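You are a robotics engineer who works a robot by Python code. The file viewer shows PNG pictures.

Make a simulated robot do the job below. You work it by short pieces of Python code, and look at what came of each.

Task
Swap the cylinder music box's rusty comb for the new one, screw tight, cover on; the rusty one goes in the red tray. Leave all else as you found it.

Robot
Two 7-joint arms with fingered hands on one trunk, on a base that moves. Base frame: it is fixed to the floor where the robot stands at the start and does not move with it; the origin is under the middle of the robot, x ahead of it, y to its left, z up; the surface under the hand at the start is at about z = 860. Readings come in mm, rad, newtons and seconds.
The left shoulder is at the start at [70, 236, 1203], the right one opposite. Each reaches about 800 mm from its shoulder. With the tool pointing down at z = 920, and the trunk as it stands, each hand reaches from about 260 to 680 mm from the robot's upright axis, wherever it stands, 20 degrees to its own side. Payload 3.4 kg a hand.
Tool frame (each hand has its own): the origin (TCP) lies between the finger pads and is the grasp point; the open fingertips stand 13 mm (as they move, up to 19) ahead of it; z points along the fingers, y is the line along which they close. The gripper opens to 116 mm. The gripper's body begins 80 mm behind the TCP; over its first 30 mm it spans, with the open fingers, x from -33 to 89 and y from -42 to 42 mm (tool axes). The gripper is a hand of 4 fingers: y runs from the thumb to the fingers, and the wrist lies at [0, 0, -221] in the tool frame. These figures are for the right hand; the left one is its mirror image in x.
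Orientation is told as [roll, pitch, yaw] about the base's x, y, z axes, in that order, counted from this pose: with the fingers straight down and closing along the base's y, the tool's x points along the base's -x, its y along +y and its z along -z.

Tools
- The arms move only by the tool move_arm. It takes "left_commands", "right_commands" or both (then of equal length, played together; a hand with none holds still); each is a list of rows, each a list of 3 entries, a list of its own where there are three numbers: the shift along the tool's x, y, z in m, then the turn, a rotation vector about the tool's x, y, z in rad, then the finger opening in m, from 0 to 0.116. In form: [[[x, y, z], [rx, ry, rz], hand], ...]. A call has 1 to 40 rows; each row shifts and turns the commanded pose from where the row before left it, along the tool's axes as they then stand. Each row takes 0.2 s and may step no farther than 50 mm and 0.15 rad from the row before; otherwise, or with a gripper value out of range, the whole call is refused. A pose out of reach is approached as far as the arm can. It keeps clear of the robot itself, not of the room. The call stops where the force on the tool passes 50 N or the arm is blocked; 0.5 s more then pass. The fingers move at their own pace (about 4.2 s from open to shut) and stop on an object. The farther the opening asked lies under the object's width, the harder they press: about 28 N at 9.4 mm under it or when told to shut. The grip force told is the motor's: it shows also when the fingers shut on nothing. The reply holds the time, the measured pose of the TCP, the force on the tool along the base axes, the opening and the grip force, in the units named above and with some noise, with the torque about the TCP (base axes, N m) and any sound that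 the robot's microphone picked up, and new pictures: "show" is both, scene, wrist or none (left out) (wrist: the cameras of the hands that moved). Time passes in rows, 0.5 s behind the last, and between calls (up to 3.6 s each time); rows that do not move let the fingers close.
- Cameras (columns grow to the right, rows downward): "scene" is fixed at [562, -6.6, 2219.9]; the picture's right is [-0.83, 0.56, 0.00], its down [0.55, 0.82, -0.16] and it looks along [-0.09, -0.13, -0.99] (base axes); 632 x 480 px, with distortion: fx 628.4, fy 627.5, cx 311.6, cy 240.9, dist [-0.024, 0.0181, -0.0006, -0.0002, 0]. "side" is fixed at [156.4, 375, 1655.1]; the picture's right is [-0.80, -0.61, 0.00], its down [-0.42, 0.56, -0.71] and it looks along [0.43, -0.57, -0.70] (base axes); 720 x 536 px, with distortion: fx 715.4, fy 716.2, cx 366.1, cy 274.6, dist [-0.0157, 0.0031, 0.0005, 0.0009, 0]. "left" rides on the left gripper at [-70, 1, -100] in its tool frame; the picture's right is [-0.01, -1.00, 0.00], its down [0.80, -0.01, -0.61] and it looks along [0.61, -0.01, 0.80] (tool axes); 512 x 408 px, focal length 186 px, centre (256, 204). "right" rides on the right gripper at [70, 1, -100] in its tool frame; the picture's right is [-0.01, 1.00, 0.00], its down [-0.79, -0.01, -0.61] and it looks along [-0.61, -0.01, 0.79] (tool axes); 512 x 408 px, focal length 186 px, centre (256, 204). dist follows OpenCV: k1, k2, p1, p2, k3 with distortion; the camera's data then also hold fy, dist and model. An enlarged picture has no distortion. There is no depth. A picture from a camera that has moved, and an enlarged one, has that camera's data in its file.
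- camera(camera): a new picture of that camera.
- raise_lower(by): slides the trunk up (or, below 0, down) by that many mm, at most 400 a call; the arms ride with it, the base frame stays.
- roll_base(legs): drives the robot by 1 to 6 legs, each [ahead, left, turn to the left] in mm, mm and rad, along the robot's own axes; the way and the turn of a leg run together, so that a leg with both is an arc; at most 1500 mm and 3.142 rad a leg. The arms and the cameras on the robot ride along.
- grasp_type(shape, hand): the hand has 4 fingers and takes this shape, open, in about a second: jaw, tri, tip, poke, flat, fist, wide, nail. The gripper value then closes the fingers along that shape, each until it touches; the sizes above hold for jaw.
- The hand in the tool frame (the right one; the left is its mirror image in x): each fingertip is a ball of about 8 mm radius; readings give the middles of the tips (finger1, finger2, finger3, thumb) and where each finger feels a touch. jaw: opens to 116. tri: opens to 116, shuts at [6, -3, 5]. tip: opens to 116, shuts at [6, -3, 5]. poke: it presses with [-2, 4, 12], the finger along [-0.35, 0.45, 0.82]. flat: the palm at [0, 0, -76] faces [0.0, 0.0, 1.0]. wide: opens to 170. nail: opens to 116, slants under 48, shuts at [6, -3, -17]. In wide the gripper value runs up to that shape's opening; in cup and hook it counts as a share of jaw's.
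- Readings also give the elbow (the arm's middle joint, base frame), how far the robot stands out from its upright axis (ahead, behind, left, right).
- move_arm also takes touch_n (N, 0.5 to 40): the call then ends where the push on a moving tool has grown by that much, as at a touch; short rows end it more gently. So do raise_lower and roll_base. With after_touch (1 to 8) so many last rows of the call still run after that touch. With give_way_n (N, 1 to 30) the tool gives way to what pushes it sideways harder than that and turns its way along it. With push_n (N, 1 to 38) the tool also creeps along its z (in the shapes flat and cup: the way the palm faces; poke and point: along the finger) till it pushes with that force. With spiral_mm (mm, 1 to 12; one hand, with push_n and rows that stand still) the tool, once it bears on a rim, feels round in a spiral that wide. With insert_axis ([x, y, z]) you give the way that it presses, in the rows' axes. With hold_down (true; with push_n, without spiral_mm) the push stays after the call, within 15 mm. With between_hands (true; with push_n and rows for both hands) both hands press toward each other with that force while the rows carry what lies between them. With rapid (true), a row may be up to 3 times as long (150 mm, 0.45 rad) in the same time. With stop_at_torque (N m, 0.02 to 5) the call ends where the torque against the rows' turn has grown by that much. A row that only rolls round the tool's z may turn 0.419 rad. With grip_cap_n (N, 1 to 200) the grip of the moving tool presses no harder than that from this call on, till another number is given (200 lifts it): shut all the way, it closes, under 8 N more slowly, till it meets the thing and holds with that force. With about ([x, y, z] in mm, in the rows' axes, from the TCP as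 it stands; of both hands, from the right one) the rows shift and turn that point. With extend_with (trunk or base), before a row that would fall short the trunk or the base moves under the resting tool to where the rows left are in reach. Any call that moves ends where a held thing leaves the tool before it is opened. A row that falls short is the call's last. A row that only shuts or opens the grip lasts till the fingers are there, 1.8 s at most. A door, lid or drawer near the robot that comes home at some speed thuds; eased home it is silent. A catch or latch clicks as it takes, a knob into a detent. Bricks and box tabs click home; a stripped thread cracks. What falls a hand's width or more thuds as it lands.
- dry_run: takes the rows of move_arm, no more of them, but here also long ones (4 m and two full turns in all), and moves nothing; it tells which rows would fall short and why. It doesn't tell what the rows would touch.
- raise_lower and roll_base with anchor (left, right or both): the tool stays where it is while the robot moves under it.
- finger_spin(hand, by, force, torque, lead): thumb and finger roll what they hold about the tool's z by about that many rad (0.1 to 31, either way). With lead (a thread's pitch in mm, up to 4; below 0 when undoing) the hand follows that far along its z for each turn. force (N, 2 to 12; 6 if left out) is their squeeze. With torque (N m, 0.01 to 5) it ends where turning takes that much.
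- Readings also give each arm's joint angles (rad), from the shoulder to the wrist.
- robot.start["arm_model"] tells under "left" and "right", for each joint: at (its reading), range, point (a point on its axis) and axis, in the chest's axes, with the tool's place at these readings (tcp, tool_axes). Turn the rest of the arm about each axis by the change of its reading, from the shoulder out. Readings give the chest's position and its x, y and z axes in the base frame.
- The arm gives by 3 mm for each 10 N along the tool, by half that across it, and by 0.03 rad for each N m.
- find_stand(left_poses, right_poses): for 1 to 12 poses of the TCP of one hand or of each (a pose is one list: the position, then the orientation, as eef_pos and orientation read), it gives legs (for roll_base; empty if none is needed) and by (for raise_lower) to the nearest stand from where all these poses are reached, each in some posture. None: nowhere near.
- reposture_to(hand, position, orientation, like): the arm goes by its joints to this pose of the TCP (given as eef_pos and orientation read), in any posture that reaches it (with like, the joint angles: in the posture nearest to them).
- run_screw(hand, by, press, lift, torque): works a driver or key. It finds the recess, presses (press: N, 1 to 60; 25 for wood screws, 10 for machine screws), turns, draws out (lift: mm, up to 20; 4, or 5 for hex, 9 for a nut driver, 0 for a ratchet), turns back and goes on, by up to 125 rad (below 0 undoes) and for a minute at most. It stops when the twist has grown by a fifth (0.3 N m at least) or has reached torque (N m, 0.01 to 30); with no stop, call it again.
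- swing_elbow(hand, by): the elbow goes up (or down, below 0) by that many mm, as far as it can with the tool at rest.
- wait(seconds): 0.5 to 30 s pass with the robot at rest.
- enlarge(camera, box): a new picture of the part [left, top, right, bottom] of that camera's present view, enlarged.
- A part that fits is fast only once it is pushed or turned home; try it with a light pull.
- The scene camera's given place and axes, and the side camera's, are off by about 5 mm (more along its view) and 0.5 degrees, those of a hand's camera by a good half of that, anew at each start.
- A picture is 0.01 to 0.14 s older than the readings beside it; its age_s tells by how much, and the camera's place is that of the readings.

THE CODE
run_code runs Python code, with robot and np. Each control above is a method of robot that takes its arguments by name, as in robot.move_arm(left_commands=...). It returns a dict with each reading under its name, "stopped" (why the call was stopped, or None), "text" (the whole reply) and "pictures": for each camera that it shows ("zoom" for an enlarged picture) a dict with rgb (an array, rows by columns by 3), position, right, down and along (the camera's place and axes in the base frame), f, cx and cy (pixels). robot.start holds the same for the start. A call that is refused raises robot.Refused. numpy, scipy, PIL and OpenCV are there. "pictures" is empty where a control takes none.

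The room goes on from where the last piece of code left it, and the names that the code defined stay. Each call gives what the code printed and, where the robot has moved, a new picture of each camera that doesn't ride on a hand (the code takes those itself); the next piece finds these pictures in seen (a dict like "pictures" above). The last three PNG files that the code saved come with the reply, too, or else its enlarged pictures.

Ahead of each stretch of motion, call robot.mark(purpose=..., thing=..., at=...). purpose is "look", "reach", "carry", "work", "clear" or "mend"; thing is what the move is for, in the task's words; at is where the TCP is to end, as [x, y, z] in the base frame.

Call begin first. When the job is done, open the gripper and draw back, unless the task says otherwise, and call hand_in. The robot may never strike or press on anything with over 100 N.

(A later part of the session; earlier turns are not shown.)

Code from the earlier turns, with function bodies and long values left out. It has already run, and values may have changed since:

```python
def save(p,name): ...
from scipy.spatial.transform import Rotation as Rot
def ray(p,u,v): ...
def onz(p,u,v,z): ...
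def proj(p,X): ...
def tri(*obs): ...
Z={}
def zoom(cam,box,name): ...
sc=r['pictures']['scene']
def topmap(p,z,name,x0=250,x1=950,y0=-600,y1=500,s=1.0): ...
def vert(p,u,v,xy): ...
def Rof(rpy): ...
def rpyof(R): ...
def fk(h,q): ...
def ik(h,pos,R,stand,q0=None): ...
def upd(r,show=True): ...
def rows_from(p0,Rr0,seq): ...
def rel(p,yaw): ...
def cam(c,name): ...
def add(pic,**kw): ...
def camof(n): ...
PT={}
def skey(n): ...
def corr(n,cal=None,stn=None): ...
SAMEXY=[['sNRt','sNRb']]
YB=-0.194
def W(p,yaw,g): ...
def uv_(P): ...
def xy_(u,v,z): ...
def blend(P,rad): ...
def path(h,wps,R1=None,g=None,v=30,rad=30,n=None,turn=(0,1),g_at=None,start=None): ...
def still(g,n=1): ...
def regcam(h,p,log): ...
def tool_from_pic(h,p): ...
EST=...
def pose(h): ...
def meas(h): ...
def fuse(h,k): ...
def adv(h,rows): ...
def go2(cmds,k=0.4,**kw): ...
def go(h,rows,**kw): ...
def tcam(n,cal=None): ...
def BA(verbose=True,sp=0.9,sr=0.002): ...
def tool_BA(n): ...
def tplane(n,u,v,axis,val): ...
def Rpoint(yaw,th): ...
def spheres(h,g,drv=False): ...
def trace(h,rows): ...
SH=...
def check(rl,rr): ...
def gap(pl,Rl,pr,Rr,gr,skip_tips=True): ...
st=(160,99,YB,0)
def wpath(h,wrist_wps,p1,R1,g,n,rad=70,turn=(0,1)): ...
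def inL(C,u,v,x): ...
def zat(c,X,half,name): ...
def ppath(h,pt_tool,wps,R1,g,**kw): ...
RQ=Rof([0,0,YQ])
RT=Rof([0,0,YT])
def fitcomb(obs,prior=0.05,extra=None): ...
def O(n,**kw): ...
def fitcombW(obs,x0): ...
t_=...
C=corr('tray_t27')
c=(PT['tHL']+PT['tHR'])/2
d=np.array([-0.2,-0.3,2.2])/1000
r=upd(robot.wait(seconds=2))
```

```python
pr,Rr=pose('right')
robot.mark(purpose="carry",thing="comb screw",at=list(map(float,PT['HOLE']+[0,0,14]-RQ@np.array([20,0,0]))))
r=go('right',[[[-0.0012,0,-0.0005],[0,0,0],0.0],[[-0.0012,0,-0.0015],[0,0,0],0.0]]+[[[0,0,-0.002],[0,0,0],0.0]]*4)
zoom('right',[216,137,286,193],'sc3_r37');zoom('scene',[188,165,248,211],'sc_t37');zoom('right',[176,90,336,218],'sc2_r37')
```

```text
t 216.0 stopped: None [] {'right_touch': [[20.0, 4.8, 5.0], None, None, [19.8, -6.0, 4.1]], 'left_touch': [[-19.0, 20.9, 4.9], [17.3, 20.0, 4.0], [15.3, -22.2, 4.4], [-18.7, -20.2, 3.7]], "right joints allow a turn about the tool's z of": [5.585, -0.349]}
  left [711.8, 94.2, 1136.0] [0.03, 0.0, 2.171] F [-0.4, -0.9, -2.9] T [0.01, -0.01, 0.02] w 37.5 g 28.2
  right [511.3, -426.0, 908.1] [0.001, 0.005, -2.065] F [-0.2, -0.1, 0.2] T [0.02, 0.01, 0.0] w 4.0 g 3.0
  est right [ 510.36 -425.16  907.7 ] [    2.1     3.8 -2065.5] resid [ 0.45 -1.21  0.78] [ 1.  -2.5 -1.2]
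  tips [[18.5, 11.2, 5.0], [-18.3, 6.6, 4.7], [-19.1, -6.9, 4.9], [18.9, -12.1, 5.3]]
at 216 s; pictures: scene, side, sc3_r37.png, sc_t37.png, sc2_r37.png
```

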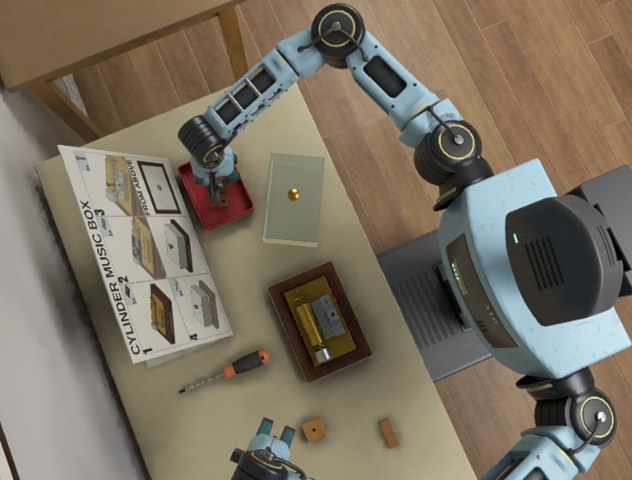

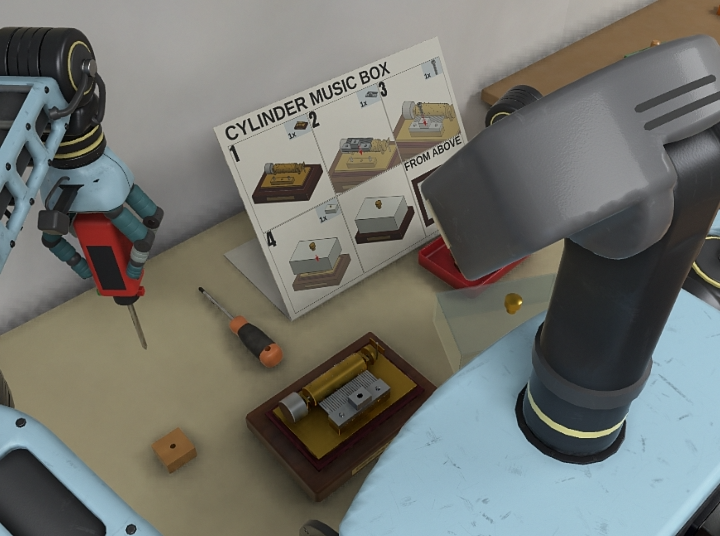

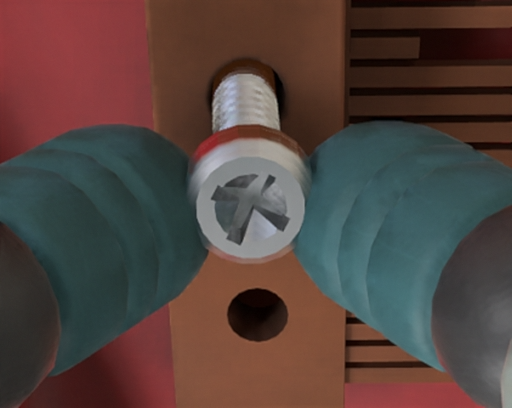

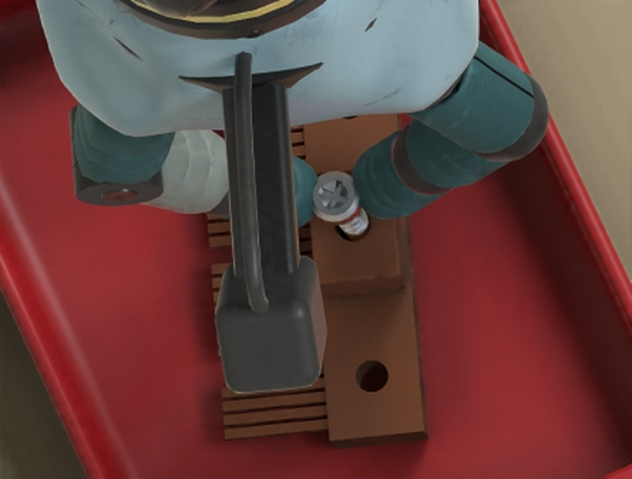

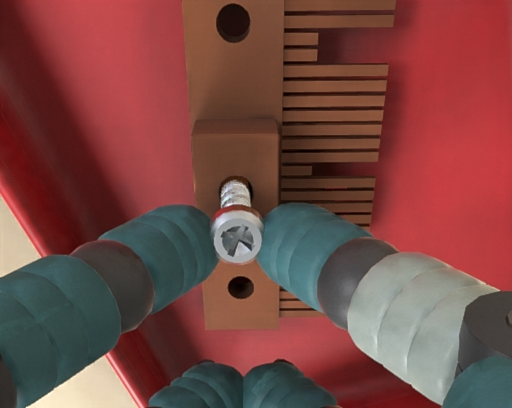

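```python
pr,Rr=pose('right')
hov=PT['HOLE']+[0,0,7]-RQ@np.array([20.3,-0.7,34.5])
r=go('right',[[[0,0,-0.003],[0,0,0],0.0]]*2+[[[0,0,-0.004],[0,0,0],0.0]]*2)
zoom('right',[216,127,286,193],'sc3_r38')
if not r['stopped']:
    pr,Rr=pose('right')
    rr=path('right',[np.r_[pr[:2],990],np.r_[hov[:2],998],hov],RQ,g=0,v=18,rad=[45,20],turn=(0.15,0.85))
    print(len(rr),robot.dry_run(right_commands=rr)['text'])
    r=go('right',rr,k=0.7)
zoom('right',[196,100,316,196],'sc_r39');zoom('side',[300,340,420,430],'sc_s39');zat('left',PT['screw']+[0,0,15],42,'sc_l39')
```

```text
t 217.3 stopped: None [] {'right_touch': [[20.3, 5.1, 4.6], None, None, [20.5, -6.8, 4.1]], 'left_touch': [[-18.8, 21.2, 4.2], [16.9, 19.4, 4.3], [14.8, -22.2, 3.3], [-18.8, -21.1, 3.6]], "right joints allow a turn about the tool's z of": [5.585, -0.349]}
  left [711.7, 94.2, 1136.0] [0.03, 0.0, 2.171] F [-0.3, 0.8, -3.7] T [-0.06, 0.03, 0.0] w 37.5 g 28.9
  right [510.3, -424.7, 920.6] [0.001, 0.005, -2.065] F [-0.1, 0.2, -0.4] T [-0.01, 0.0, -0.02] w 4.0 g 3.2
  est right [ 510.07 -425.09  921.33] [    2.2     4.2 -2065.5] resid [-0.6   0.26 -0.92] [ 0.8 -0.8  0.1]
  tips [[18.5, 11.2, 5.0], [-18.3, 6.6, 4.7], [-19.1, -6.9, 4.9], [18.9, -12.1, 5.3]]
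27 every row is in reach
right fingertips at the last pose, as now bent (base frame): [[492.0, -43.0, 970.0], [479.0, -79.0, 971.0], [467.0, -76.0, 971.0], [469.0, -38.0, 970.0]]
t 219.1 stopped: stopped in row 8 (right hand): the held thing left the tool; the commanded pose is now the measured one [] {"right joints allow a turn about the tool's z of": [5.411, -0.524], 'heard': 'thud', 'left_touch': [[-18.8, 21.1, 3.7], [16.4, 20.4, 3.5], [14.8, -21.0, 4.7], [-19.2, -21.6, 4.3]], 'stopped in row 8 (right hand)': 'the held thing left the tool; the commanded pose is now the measured one'}
  left [711.9, 94.4, 1136.0] [0.03, 0.0, 2.171] F [0.0, -0.5, -3.2] T [0.0, 0.0, -0.01] w 37.5 g 28.1
  right [505.3, -373.9, 988.0] [0.001, 0.003, -2.055] F [0.3, 0.7, 0.0] T [0.0, 0.02, -0.02] w 0.0 g 3.4
  est right [ 504.76 -375.53  988.47] [   -0.3     3.4 -2055.3] resid [  27.48 -316.58   13.15] [   3.3   -0.8 -290.5]
  tips [[18.5, 6.6, 5.1], [-18.9, 6.8, 5.9], [-18.1, -6.5, 6.0], [19.3, -7.8, 5.1]]
at 219 s; pictures: scene, side, sc_r39.png, sc_s39.png, sc_l39.png
```

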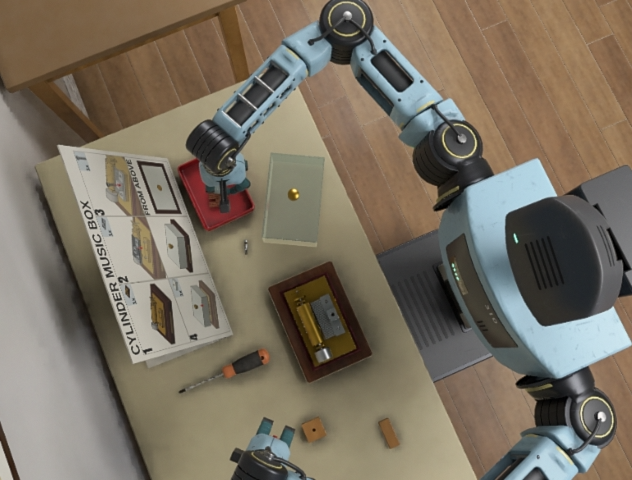

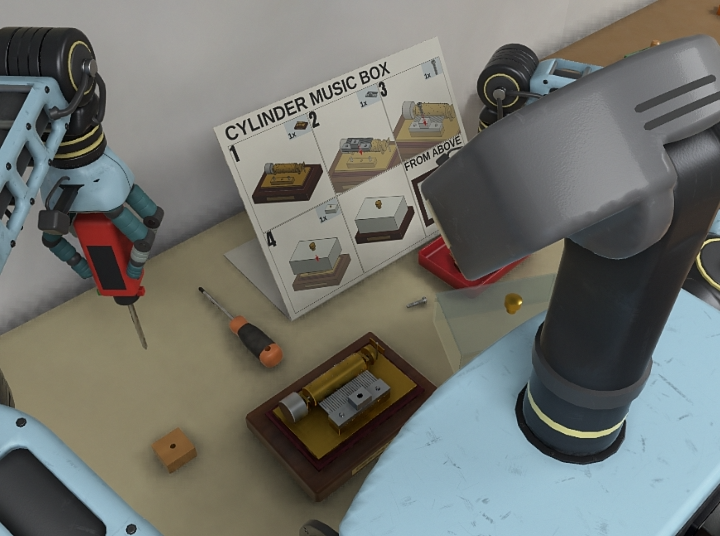

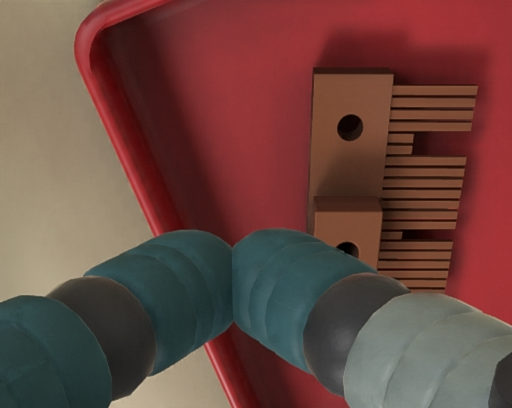

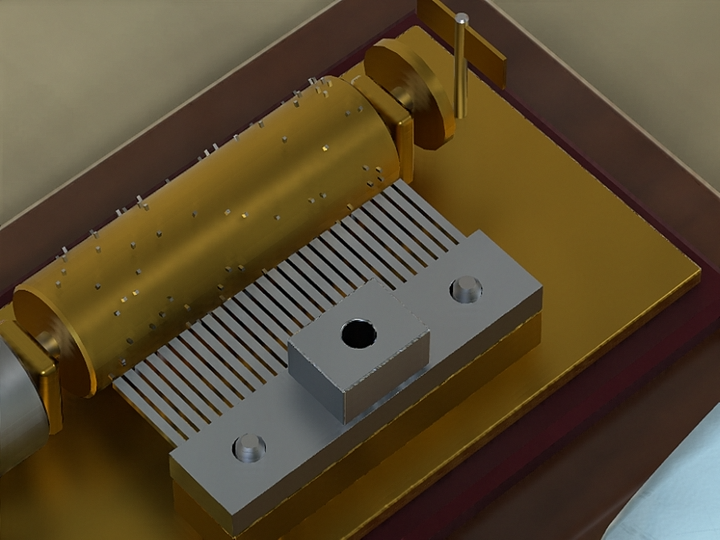

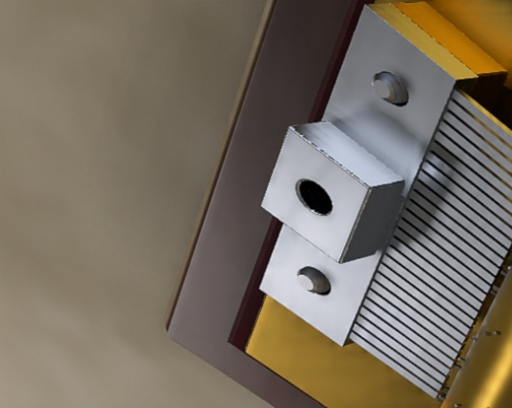

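```python
save(Z['sc3_r38'],'a.png')
for n,uv in [('sc3_r36',(258,206)),('sc3_r37',(250,208))]: print(tplane(n,*uv,2,2))
zoom('side',[386,279,446,324],'ly_s39');zoom('scene',[220,228,273,268],'ly_t39')
```

```text
[21.    0.24  2.  ]
[20.82 -0.41  2.  ]
at 219 s; pictures: a.png, ly_s39.png, ly_t39.png
```

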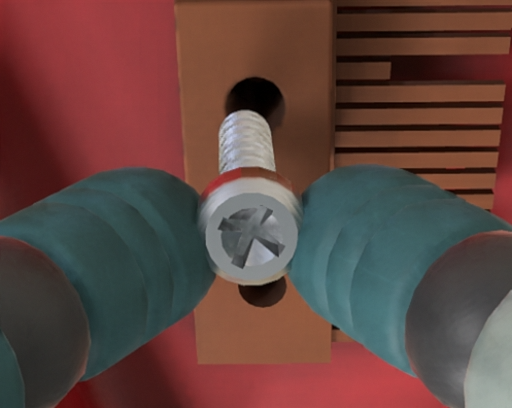

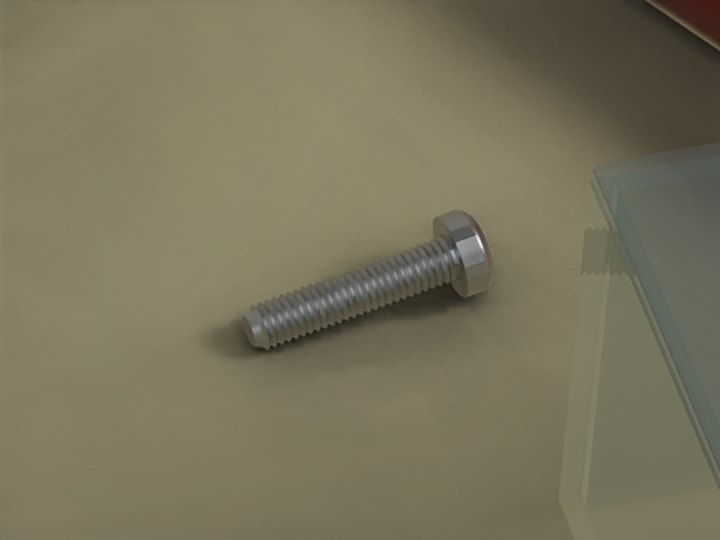

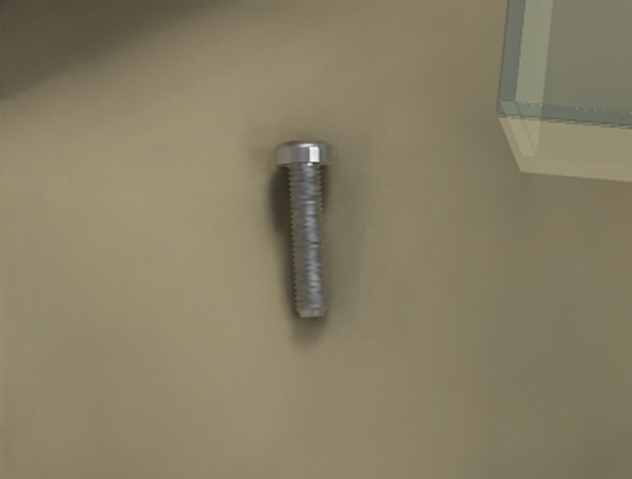

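```python
SHd=tri((corr('ly_s39'),463,253),(corr('ly_t39'),302,154)); STp=tri((corr('ly_s39'),248,331),(corr('ly_t39'),311.5,316)); print(SHd,STp,np.linalg.norm(SHd[0]-STp[0]))
print(uv_(SHd[0]),uv_(STp[0]))
C=corr('cov_t26'); cc=tri((corr('ly_s39'),592,171),(corr('ly_t39'),497,115)); print(cc)
COV=np.array([onz(C,*uv,cc[0][2]) for uv in [(222,68),(429,86),(401,412),(189,393)]]); print([uv_(x) for x in COV])
zoom('side',[65,245,155,312],'nail_s39');zoom('scene',[195,160,265,213],'nail_t39')
pr,Rr=pose('right');zat('left',pr,30,'nail_l39')
```

```text
(array([ 542.15, -280.68,  864.17]), [0.45, 0.45]) (array([ 557.36, -254.92,  861.61]), [0.29, 0.29]) 30.02664584243828
[ 586.09 -170.89  864.17] [ 596.05 -142.68  861.61]
(array([ 510.79, -256.11,  918.88]), [0.36, 0.36])
[array([ 462.37, -317.03,  918.88]), array([ 359.33, -261.58,  918.88]), array([447.51, -96.85, 918.88]), array([ 550.49, -152.45,  918.88])]
at 219 s; pictures: nail_s39.png, nail_t39.png, nail_l39.png
```

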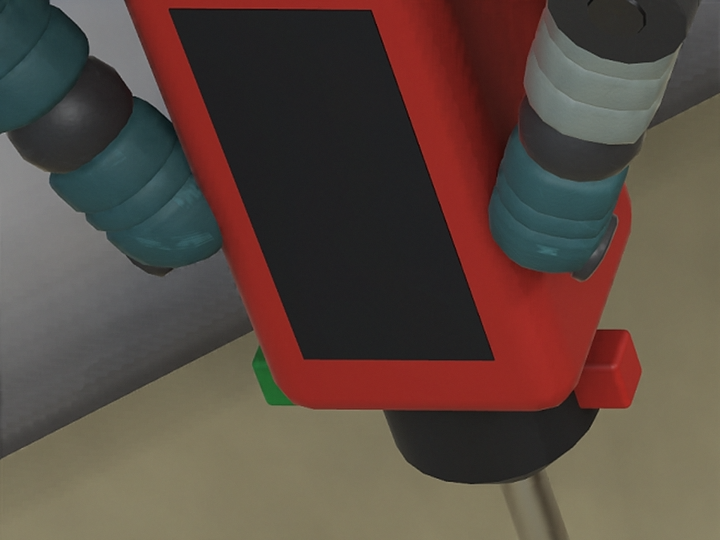

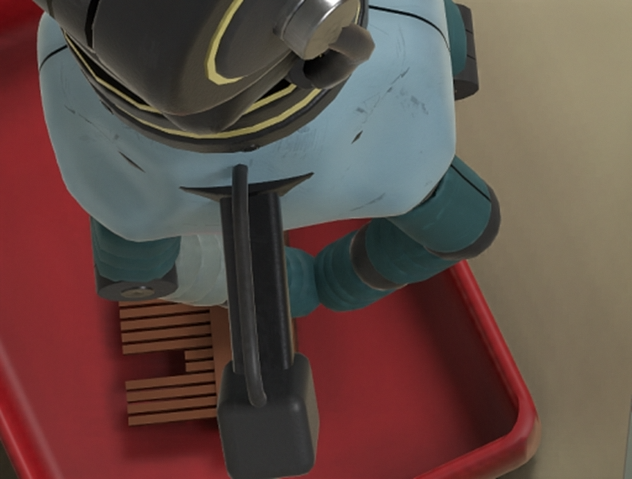

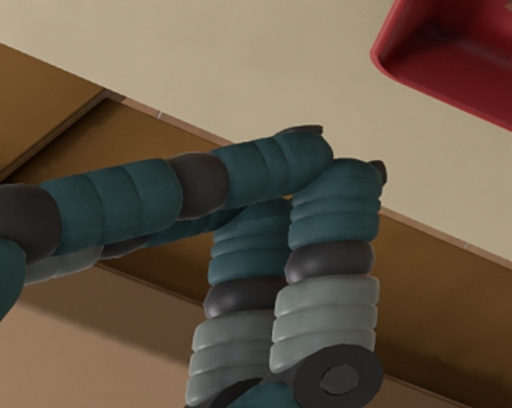

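```python
for ph in [35,45,52,60]:
    Rf=Rpoint(YB+np.radians(ph),np.radians(88)); pf=PT['HOLE']+[0,0,13]-Rf@np.array([-19,0,-12])
    w=pf-221*Rf[:,2]
    for q0 in ([1.0,0.9,-1.3,2.2,-2.0,0.8,-1.0],[1.7,1.1,-2.2,2.3,1.0,-0.6,1.5]):
        q,e,mg=ik('right',pf,Rf,st,np.array(q0)); print(ph,uv_(w).round(),np.linalg.norm(w-SH['right']).round(),q,round(e,1),round(mg,2),fk('right',q)[2][3].round())
    seq=[W(xy_(520,0,1000),4.0,10),W(xy_(480,235,900),3.85,10),W(xy_(480,235,1000),3.85,10),(xy_(520,180,1010),Rpoint(YB+np.radians(ph),np.radians(60)),10),(pf+[0,0,40],Rf,10),(pf,Rf,10)]
    print('   ',robot.dry_run(right_commands=rows_from(*pose('right'),seq))['text'].split('\n')[0])
# extent of the small box on the back of the hand, from the left hand (mirror image)
zoom('side',[20,100,200,235],'hand_s39');save(Z['cov_t26'],'a.png');zat('left',pose('right')[0]+[0,0,90],60,'hand_l39')
```

```text
35 [308. -65. 973.] 254.0 [ 0.34  1.16 -1.5   2.44 -1.34 -0.83 -2.82] 0.0 0.07 [ 114. -476. -126.]
35 [308. -65. 973.] 254.0 [-0.05  1.12 -1.1   2.44  1.76  0.68  0.27] 0.0 0.07 [  73. -471. -143.]
    right hand would fall short: row 5, 6 (row 5: joint 5 at its end (1 is at the shoulder); short by 117.0 mm and 0.471 rad; another posture of the arm reaches the last pose; with extend_with the robot looks for a place from which the rows are in reach)
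45 [332. -93. 973.] 261.0 [-0.58  0.89 -0.43  2.41 -2.03 -0.12 -2.31] 0.0 0.1 [ -10. -442. -165.]
45 [332. -93. 973.] 261.0 [-0.    1.22 -1.06  2.41  1.59  0.5   0.56] 0.0 0.1 [  81. -484. -118.]
    right hand would fall short: row 5, 6 (row 5: joint 5 at its end (1 is at the shoulder); short by 119.0 mm and 0.524 rad; another posture of the arm reaches the last pose; with extend_with the robot looks for a place from which the rows are in reach)
52 [ 351. -110.  973.] 270.0 [ 0.01  1.25 -1.    2.38 -1.83 -0.39 -2.25] 0.0 0.14 [  84. -488. -107.]
52 [ 351. -110.  973.] 270.0 [ 0.03  1.26 -1.02  2.38  1.32  0.39  0.88] 0.0 0.14 [  85. -489. -107.]
    right hand would fall short: row 5, 6 (row 5: joint 4, 5 at its end (1 is at the shoulder); short by 97.0 mm and 0.384 rad; another posture of the arm reaches the last pose; with extend_with the robot looks for a place from which the rows are in reach)
60 [ 375. -126.  973.] 285.0 [ 0.48  1.32 -1.41  2.32 -2.1  -0.42 -1.87] 0.0 0.19 [ 115. -494.  -82.]
60 [ 375. -126.  973.] 285.0 [ 0.17  1.29 -1.09  2.32  0.89  0.35  1.39] 0.0 0.19 [  97. -492.  -95.]
    every row is in reach
at 219 s; pictures: scene, side, hand_s39.png, a.png, hand_l39.png
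```

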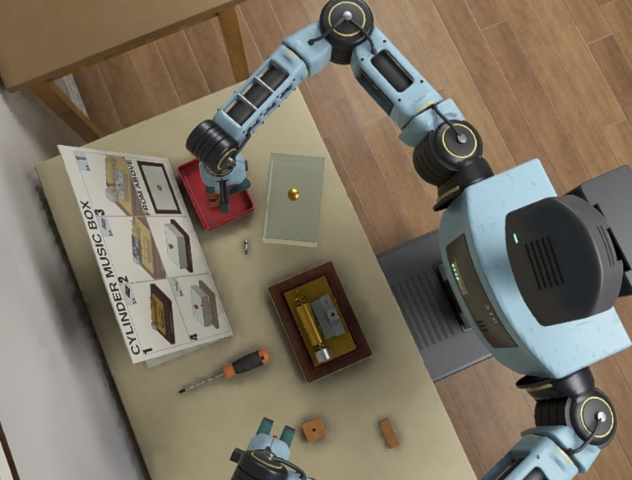

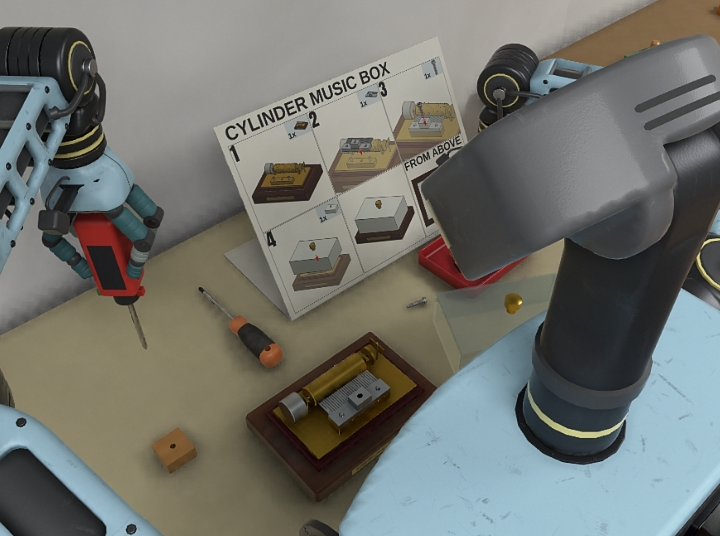

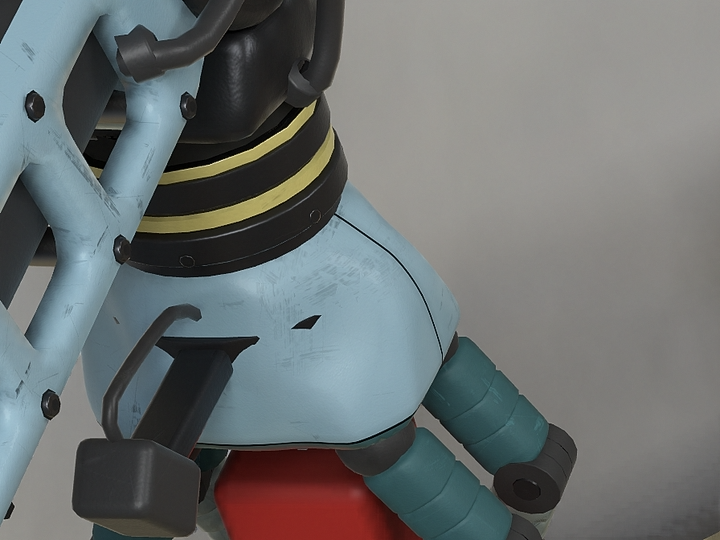

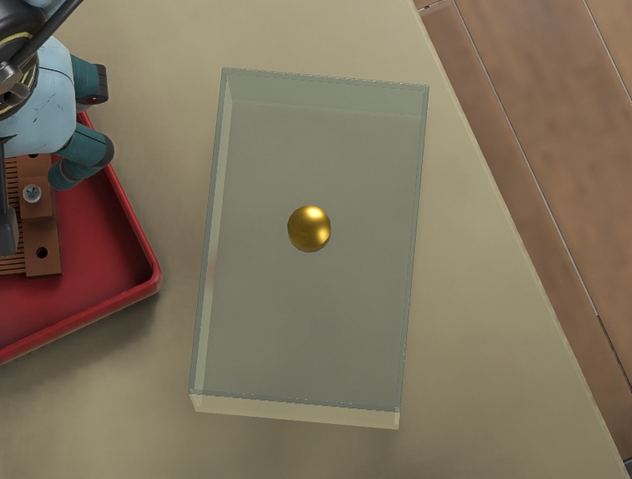

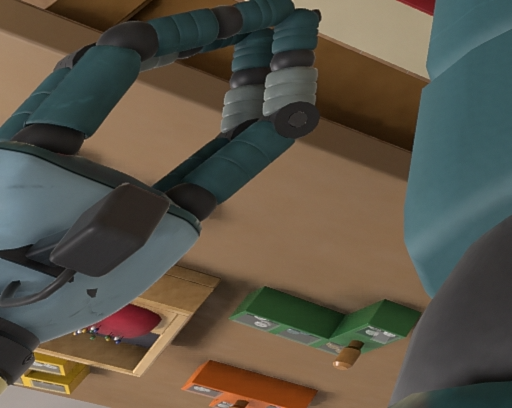

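```python
SH0=SHd[0]+[0,0,1.3]; SP0=STp[0]+[0,0,1.3]
SH0=(onz(corr('ly_s39'),463,253,865.7)+onz(corr('ly_t39'),302,154,865.7))/2; SP0=(onz(corr('ly_s39'),248,331,863.5)+onz(corr('ly_t39'),311.5,316,863.5))/2
aS=SP0-SH0; aS[2]=0; aS/=np.linalg.norm(aS); YS=np.arctan2(aS[1],aS[0]); print(SH0,SP0,YS)
Y1=YS-0.2; R1_=Rof([0,0,Y1]); P1=SH0+16*aS
hov=np.r_[P1[:2],945]-R1_@np.array([19,0,0])
robot.mark(purpose="mend",thing="comb screw",at=list(map(float,np.r_[hov[:2],853])))
def yawpath(h,wps,dyaw,R1,g,n,rad=30,turn=(0,1)):
    p0,Ra=pose(h); rows=path(h,wps,g=g,n=n,rad=rad); tr=trace(h,rows); seq=[]
    res=Rot.from_matrix((Rot.from_euler('z',dyaw).as_matrix()@Ra).T@R1).as_rotvec()
    i0,i1=int(turn[0]*n),int(round(turn[1]*n)); m=i1-i0; k=np.arange(m)+0.5; w=np.minimum(1,np.minimum(k,m-k)/3.0); fr=np.r_[np.zeros(i0),np.cumsum(w)/w.sum(),np.ones(n-i1)]
    for (p,_,gg),t in zip(tr,fr): seq.append((p,Rot.from_euler('z',dyaw*t).as_matrix()@Ra@Rot.from_rotvec(res*t).as_matrix(),gg))
    return rows_from(p0,Ra,seq)
dy=Y1-(rpyof(pose('right')[1])[2]+2*np.pi)
rr=yawpath('right',[np.r_[hov[:2],985],hov],dy,R1_,20,29,turn=(0,0.95))
print(dy,max(np.linalg.norm(r[1]) for r in rr),robot.dry_run(right_commands=rr)['text'])
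# card clearance
cb=[onz(corr('ly_t39'),*proj(Z['ly_t39'],onz(sc,*uv,861)),861) for uv in [(232,335),(170,156)]]; print([uv_(c) for c in cb])
sd0=robot.start['pictures']['side']; Z['S_s0']=sd0; Z['T_t0']=sc
print(uv_(tri((corr('S_s0'),213,127),(corr('T_t0'),132,362))[0]))
for p,R,g in trace('right',rr)[::3]: print(uv_(p).round(),uv_(p+R@np.array([89,0,-85])).round())
```

```text
[ 541.8  -279.91  865.7 ] [ 556.9 -254.   863.5] 1.0431828521429523
-3.3847418110805094 0.13538976120503468 every row is in reach
right fingertips at the last pose, as now bent (base frame): [[546.0, -262.0, 939.0], [571.0, -234.0, 939.0], [580.0, -242.0, 939.0], [555.0, -270.0, 939.0]]
[array([690.11,   7.33, 861.  ]), array([ 668.85, -417.1 ,  861.  ])]
[ 838.77    1.39 1125.2 ]
[ 568. -270.  988.] [ 595. -186. 1074.]
[ 571. -256.  988.] [ 624. -184. 1073.]
[ 576. -238.  988.] [ 652. -192. 1073.]
[ 581. -219.  987.] [ 669. -208. 1072.]
[ 585. -201.  987.] [ 671. -225. 1072.]
[ 590. -183.  986.] [ 659. -239. 1071.]
[ 594. -165.  984.] [ 635. -244. 1069.]
[ 598. -148.  977.] [ 605. -237. 1062.]
[ 600. -139.  961.] [ 572. -223. 1046.]
[ 601. -139.  946.] [ 555. -215. 1031.]
at 219 s; pictures: scene, side
```

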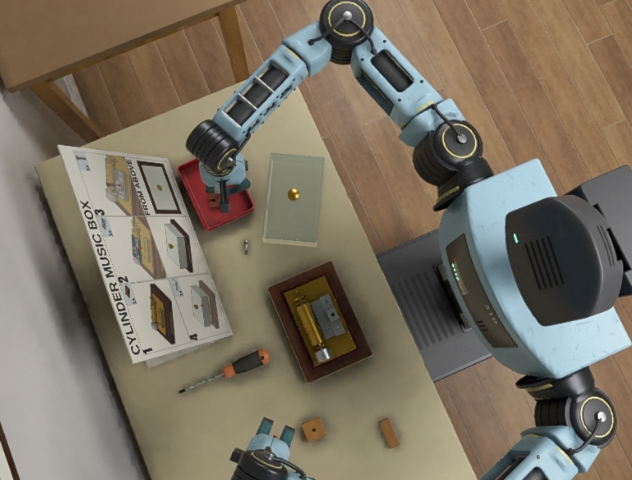

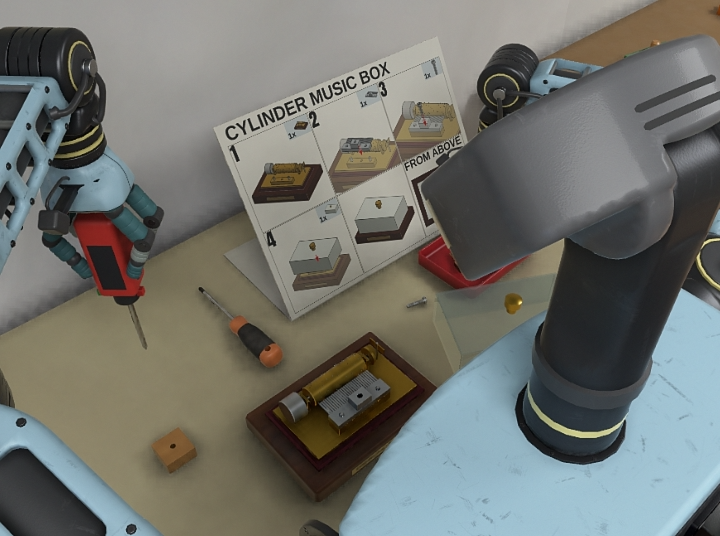

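```python
r=upd(robot.grasp_type(shape='nail',hand='right'))
for x in rr: x[2]=0.018
r=go('right',rr,k=0.7,grip_cap_n=200)
zoom('right',[156,60,356,238],'ly_r40');zoom('side',[350,230,480,328],'ly_s40');zat('left',pose('right')[0]+[0,0,10],36,'ly_l40')
```

```text
t 220.3 stopped: None [] {'left_touch': [[-18.6, 21.2, 4.2], [16.9, 20.2, 3.9], [15.4, -21.9, 3.6], [-19.2, -20.9, 4.8]]}
  left [711.8, 94.2, 1136.0] [0.03, 0.0, 2.171] F [0.5, 0.2, -2.7] T [-0.01, -0.01, -0.01] w 37.5 g 28.0
  right [505.3, -373.8, 988.0] [-0.002, 0.004, -2.051] F [0.2, 0.2, -0.1] T [0.02, -0.03, 0.03] w 114.6 g 0.0
t 226.6 stopped: None [] {'left_touch': [[-19.1, 21.3, 4.1], [16.6, 19.2, 3.7], [15.3, -22.5, 4.1], [-18.4, -20.7, 4.2]], "right joints allow a turn about the tool's z of": [1.571, -4.189]}
  left [711.8, 94.5, 1136.0] [0.03, 0.0, 2.171] F [-0.7, 1.0, -2.9] T [-0.03, 0.01, -0.02] w 37.5 g 27.7
  right [563.6, -251.2, 943.4] [-0.006, 0.004, 0.845] F [0.2, -0.6, 0.2] T [-0.03, -0.03, 0.02] w 17.8 g 0.0
  est right [ 562.89 -251.76  944.24] [ -3.5   1.7 843.9] resid [ 0.56  0.19 -1.08] [-5.2 -2.1  1.1]
  tips [[18.3, 16.8, -16.8], [-18.7, 17.3, -17.3], [-19.0, -16.4, -17.5], [18.7, -16.9, -16.9]]
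at 227 s; pictures: scene, side, ly_r40.png, ly_s40.png, ly_l40.png
```

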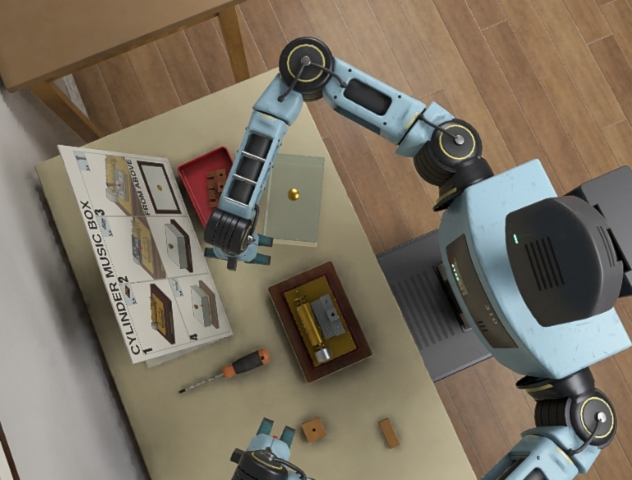

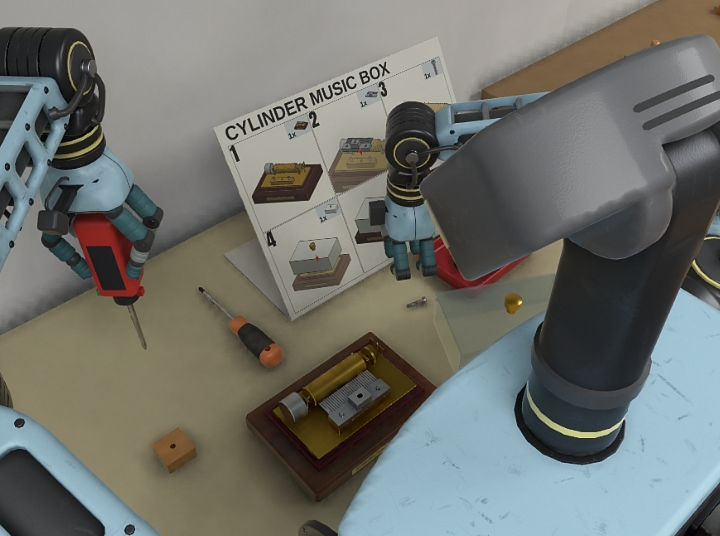

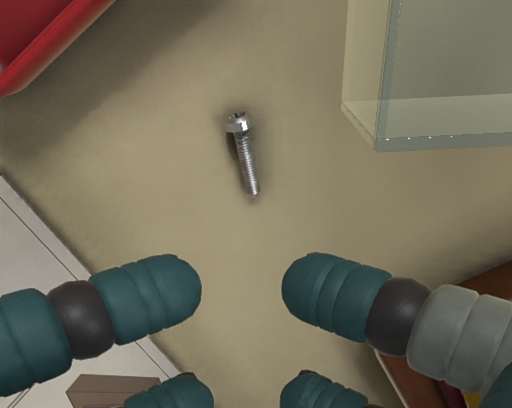

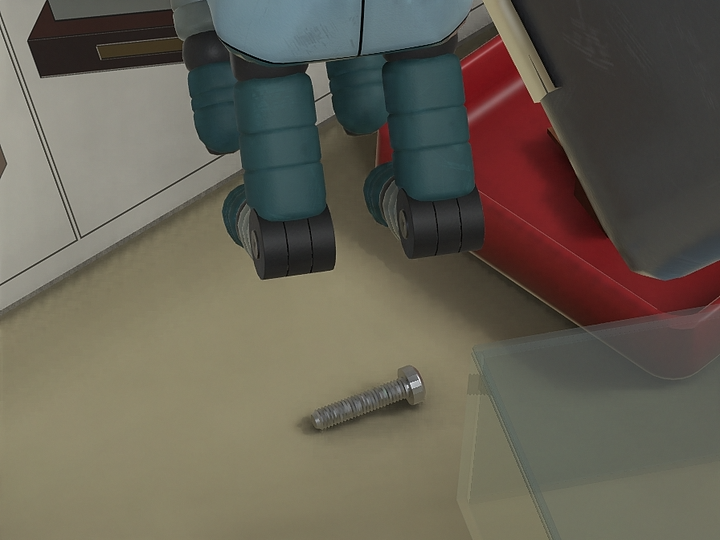

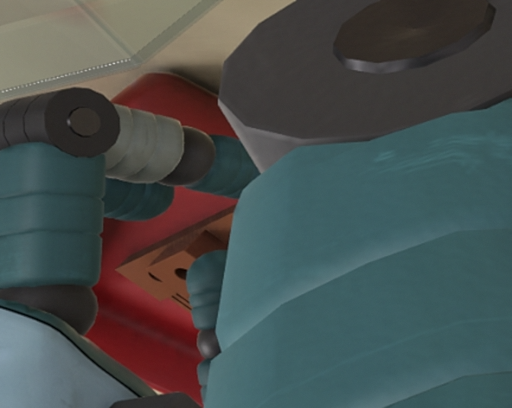

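```python
zoom('right',[210,185,295,253],'nail_r40');cam('right','R40');zat('left',pose('right')[0]+[0,0,10],70,'ly2_l40')
```

```text
at 227 s; pictures: nail_r40.png, R40.png, ly2_l40.png
```

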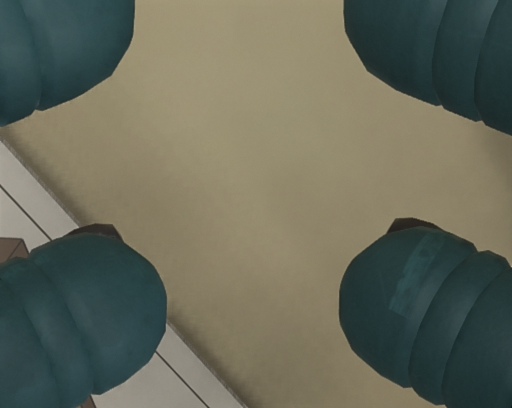

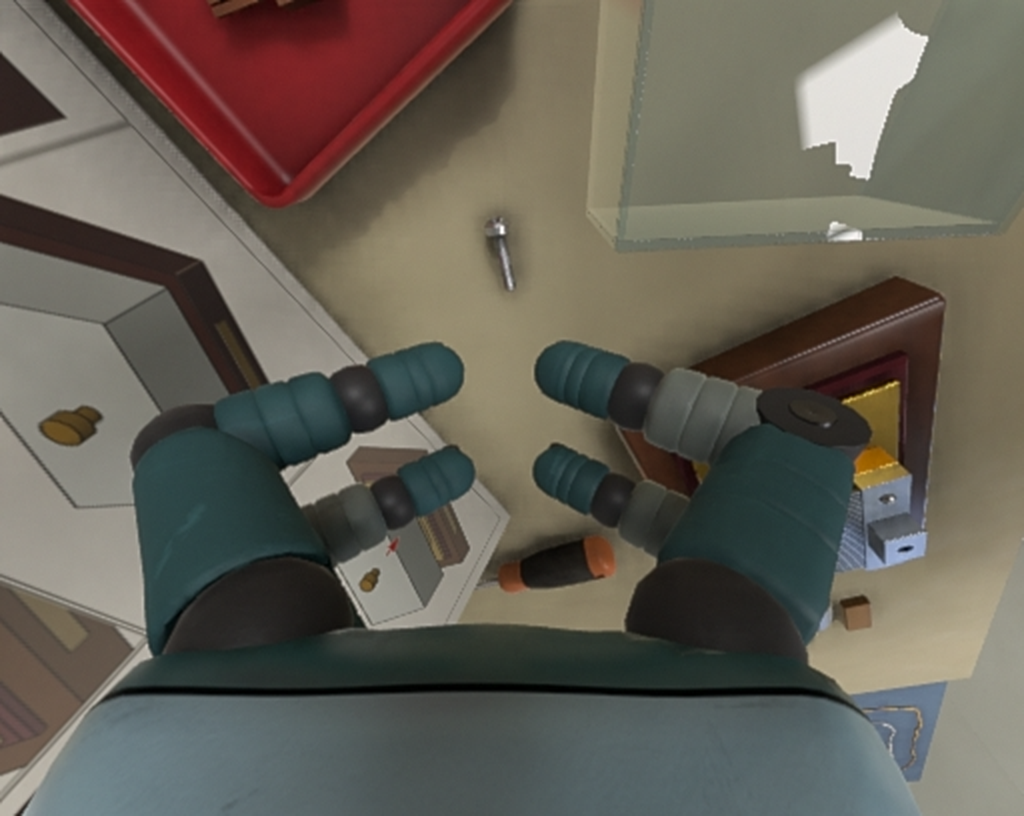

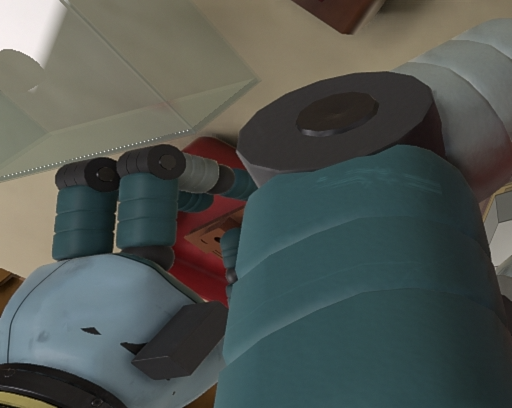

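```python
add('ly_s39',lyH=(463,253),lyT=(248,331),cvA=(592,171),cvAb=(559,500));add('ly_t39',lyH=(302,154),lyT=(311.5,316),cvA=(497,115),cvAb=(520,171));add('ly_r40',lyH=(238,124),lyT=(254,196),cvA=(374,151),cvAb=(341,106))
SAMEXY.append(['cvA','cvAb'])
BA(['lyH','lyT','cvA','cvAb'])
pr,Rr=tool_BA('ly_r40'); EST['right']=(pr,Rr)
for k in ['lyH','lyT','cvA']: print(k,Rr.T@(PT[k]-pr))
aS=PT['lyT']-PT['lyH']; aS[2]=0; aS/=np.linalg.norm(aS); P1=PT['lyH']+15*aS
tgt=np.r_[P1[:2],860]-R1_@np.array([18.7,0,0])
r=go('right',path('right',[tgt],R1_,g=18,v=18))
r=go('right',[[[0,0,0.0012],[0,0,0],0.018]]*9,touch_n=3)
zoom('right',[186,130,326,242],'ly_r41');zoom('side',[370,260,470,335],'ly_s41')
```

```text
rms px 0.68 [('tip_s14', 'boNL', array([3.2, 0.4])), ('ly_r40', 'cvAb', array([-0.2,  4.1]))] tips [ 0.3 -0.3  0.6  0.1  0.2 -0.1 -0.  -0.3 -0.2 -0.5 -0.5  0.1 -0.   0.3
  0.  -0.5]
side [ 0.87  0.14 -4.46] [ 4.   -0.6  -1.43] +- [1.41 2.29 1.19]
scene [-2.09 -1.34  0.04] [13.72  7.72  6.88] +- [3.35 3.02 1.47]
left [-1.64  0.63  4.26] [ 1.91 -2.72 -0.39] +- [0.46 0.45 0.61]
right [2.48 0.05 1.26] [ 1.09 -0.11 -0.88] +- [0.29 0.36 0.56]
lyH [ 542.38 -280.4   864.88] [0.41 0.47 1.17]
lyT [ 557.59 -254.66  862.27] [0.4  0.44 1.12]
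cvA [ 510.98 -256.12  919.18] [0.36 0.39 0.9 ]
cvAb [ 511.01 -256.17  860.18] [0.38 0.41 1.05]
lyH [34.06 -3.67 79.12]
lyT [ 4.72  2.11 81.67]
cvA [36.9  35.73 24.68]
t 228.6 stopped: None [] {'left_touch': [[-18.6, 20.3, 4.3], [16.9, 19.7, 4.4], [15.4, -21.7, 4.2], [-18.5, -20.8, 3.7]], "right joints allow a turn about the tool's z of": [1.571, -4.189]}
  left [711.9, 94.5, 1136.0] [0.03, 0.0, 2.171] F [-0.2, -0.5, -3.0] T [-0.01, 0.01, 0.03] w 37.5 g 27.5
  right [563.1, -252.9, 860.5] [0.002, 0.0, 0.845] F [-0.6, 0.1, -0.9] T [-0.03, -0.01, -0.02] w 17.8 g 0.1
  est right [ 562.59 -253.54  860.09] [  0.9  -0.1 843.8] resid [ 0.35 -0.04  0.22] [1.7 1.4 1.5]
  tips [[18.3, 16.8, -16.8], [-18.7, 17.3, -17.3], [-19.0, -16.4, -17.5], [18.7, -16.9, -16.9]]
t 231.1 stopped: stopped in row 9 (right hand): the force on the tool changed by as much as was asked; the commanded pose now lies on the row's line, as far along as the tool got [] {'right_touch': [None, [-18.3, 15.6, -8.3], None, None], 'stopped in row 9 (right hand)': "the force on the tool changed by as much as was asked; the commanded pose now lies on the row's line, as far along as the tool got", 'left_touch': [[-19.0, 20.8, 3.6], [17.1, 19.6, 3.5], [15.8, -21.7, 4.3], [-18.3, -21.4, 4.1]], "right joints allow a turn about the tool's z of": [1.571, -4.189]}
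  left [711.9, 94.3, 1135.9] [0.03, 0.0, 2.171] F [0.2, -0.3, -3.6] T [-0.02, -0.02, 0.0] w 37.5 g 28.3
  right [563.9, -252.6, 851.3] [0.002, 0.0, 0.845] F [0.1, -0.1, 0.8] T [-0.02, 0.0, 0.02] w 18.4 g 0.1
  est right [ 564.52 -252.4   851.38] [  1.2  -0.5 845. ] resid [1.93 1.13 2.09] [0.5 0.  1.2]
  tips [[18.3, 16.8, -16.8], [-18.7, 17.3, -17.3], [-19.0, -16.4, -17.5], [18.7, -16.9, -16.9]]
at 231 s; pictures: scene, side, ly_r41.png, ly_s41.png
```

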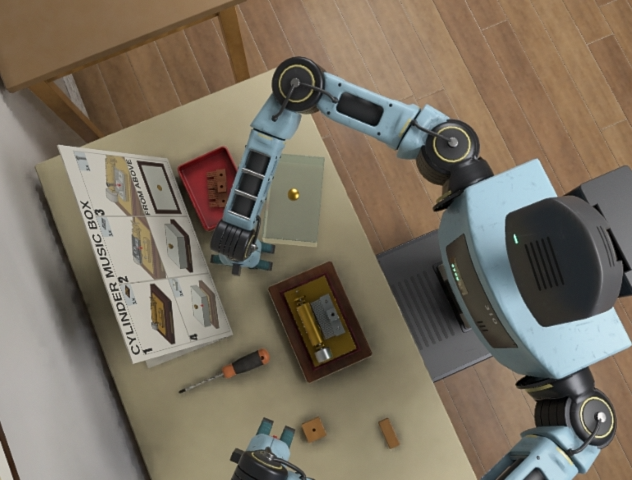

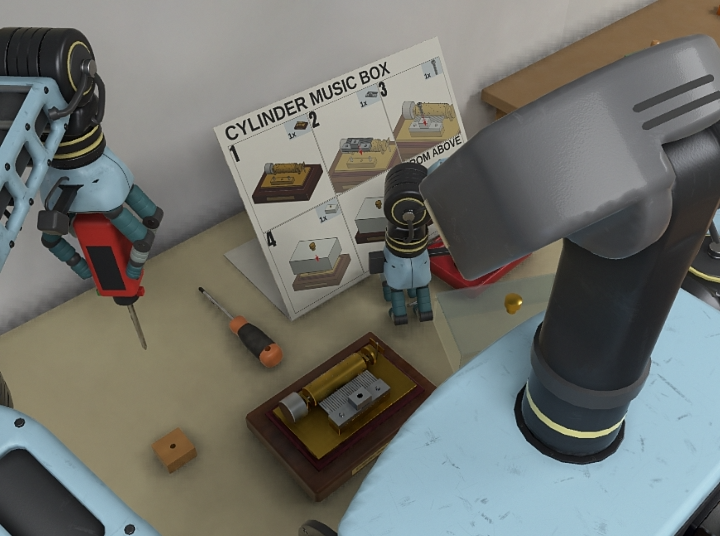

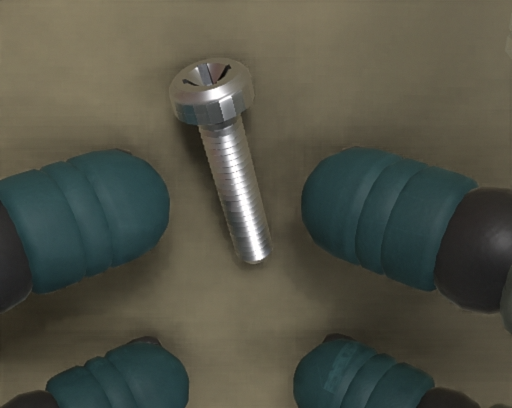

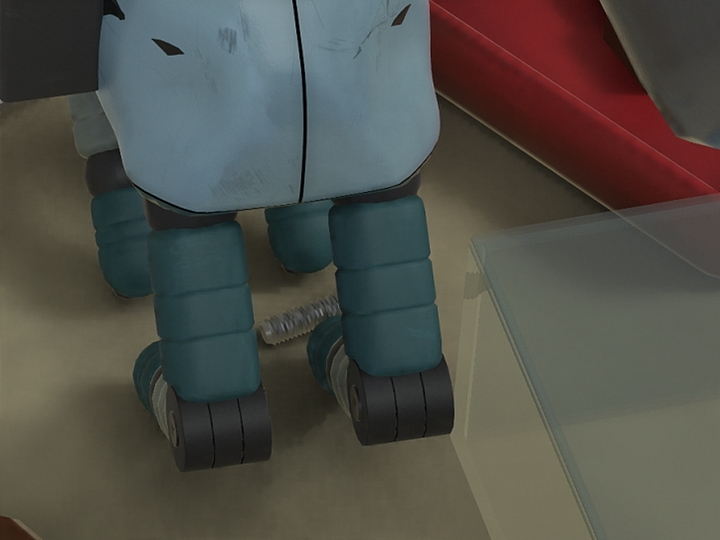

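```python
r=go('right',still(0,12),grip_cap_n=5,push_n=3)
zoom('right',[186,130,326,242],'ly_r42');zoom('side',[380,275,450,328],'ly_s42')
```

```text
t 235.1 stopped: None [] {'left_mean force': [-0.04, 0.18, -3.36], 'right_mean force': [0.2, 0.0, 3.32], 'right_touch': [[17.6, 3.3, -12.6], None, None, [20.3, -0.6, -12.9]], "right joints allow a turn about the tool's z of": [1.571, -4.189], 'left_touch': [[-19.6, 20.7, 3.6], [16.8, 20.8, 4.3], [15.4, -22.4, 3.5], [-18.7, -21.1, 4.0]]}
  left [710.0, 93.9, 1134.8] [0.03, 0.0, 2.171] F [-0.3, -0.3, -3.9] T [-0.03, -0.02, 0.0] w 37.5 g 27.8
  right [563.2, -251.3, 852.2] [0.002, 0.001, 0.845] F [0.0, -0.5, 3.4] T [-0.03, 0.05, 0.04] w 0.0 g 4.9
  est right [ 563.41 -252.21  851.85] [  2.3   1.1 844.1] resid [-1.11  0.19  0.47] [-0.5  1.9 -1. ]
  tips [[19.6, 7.0, -18.1], [-19.3, 6.5, -18.0], [-19.0, -6.1, -18.5], [19.2, -5.3, -18.4]]
at 235 s; pictures: scene, side, ly_r42.png, ly_s42.png
```

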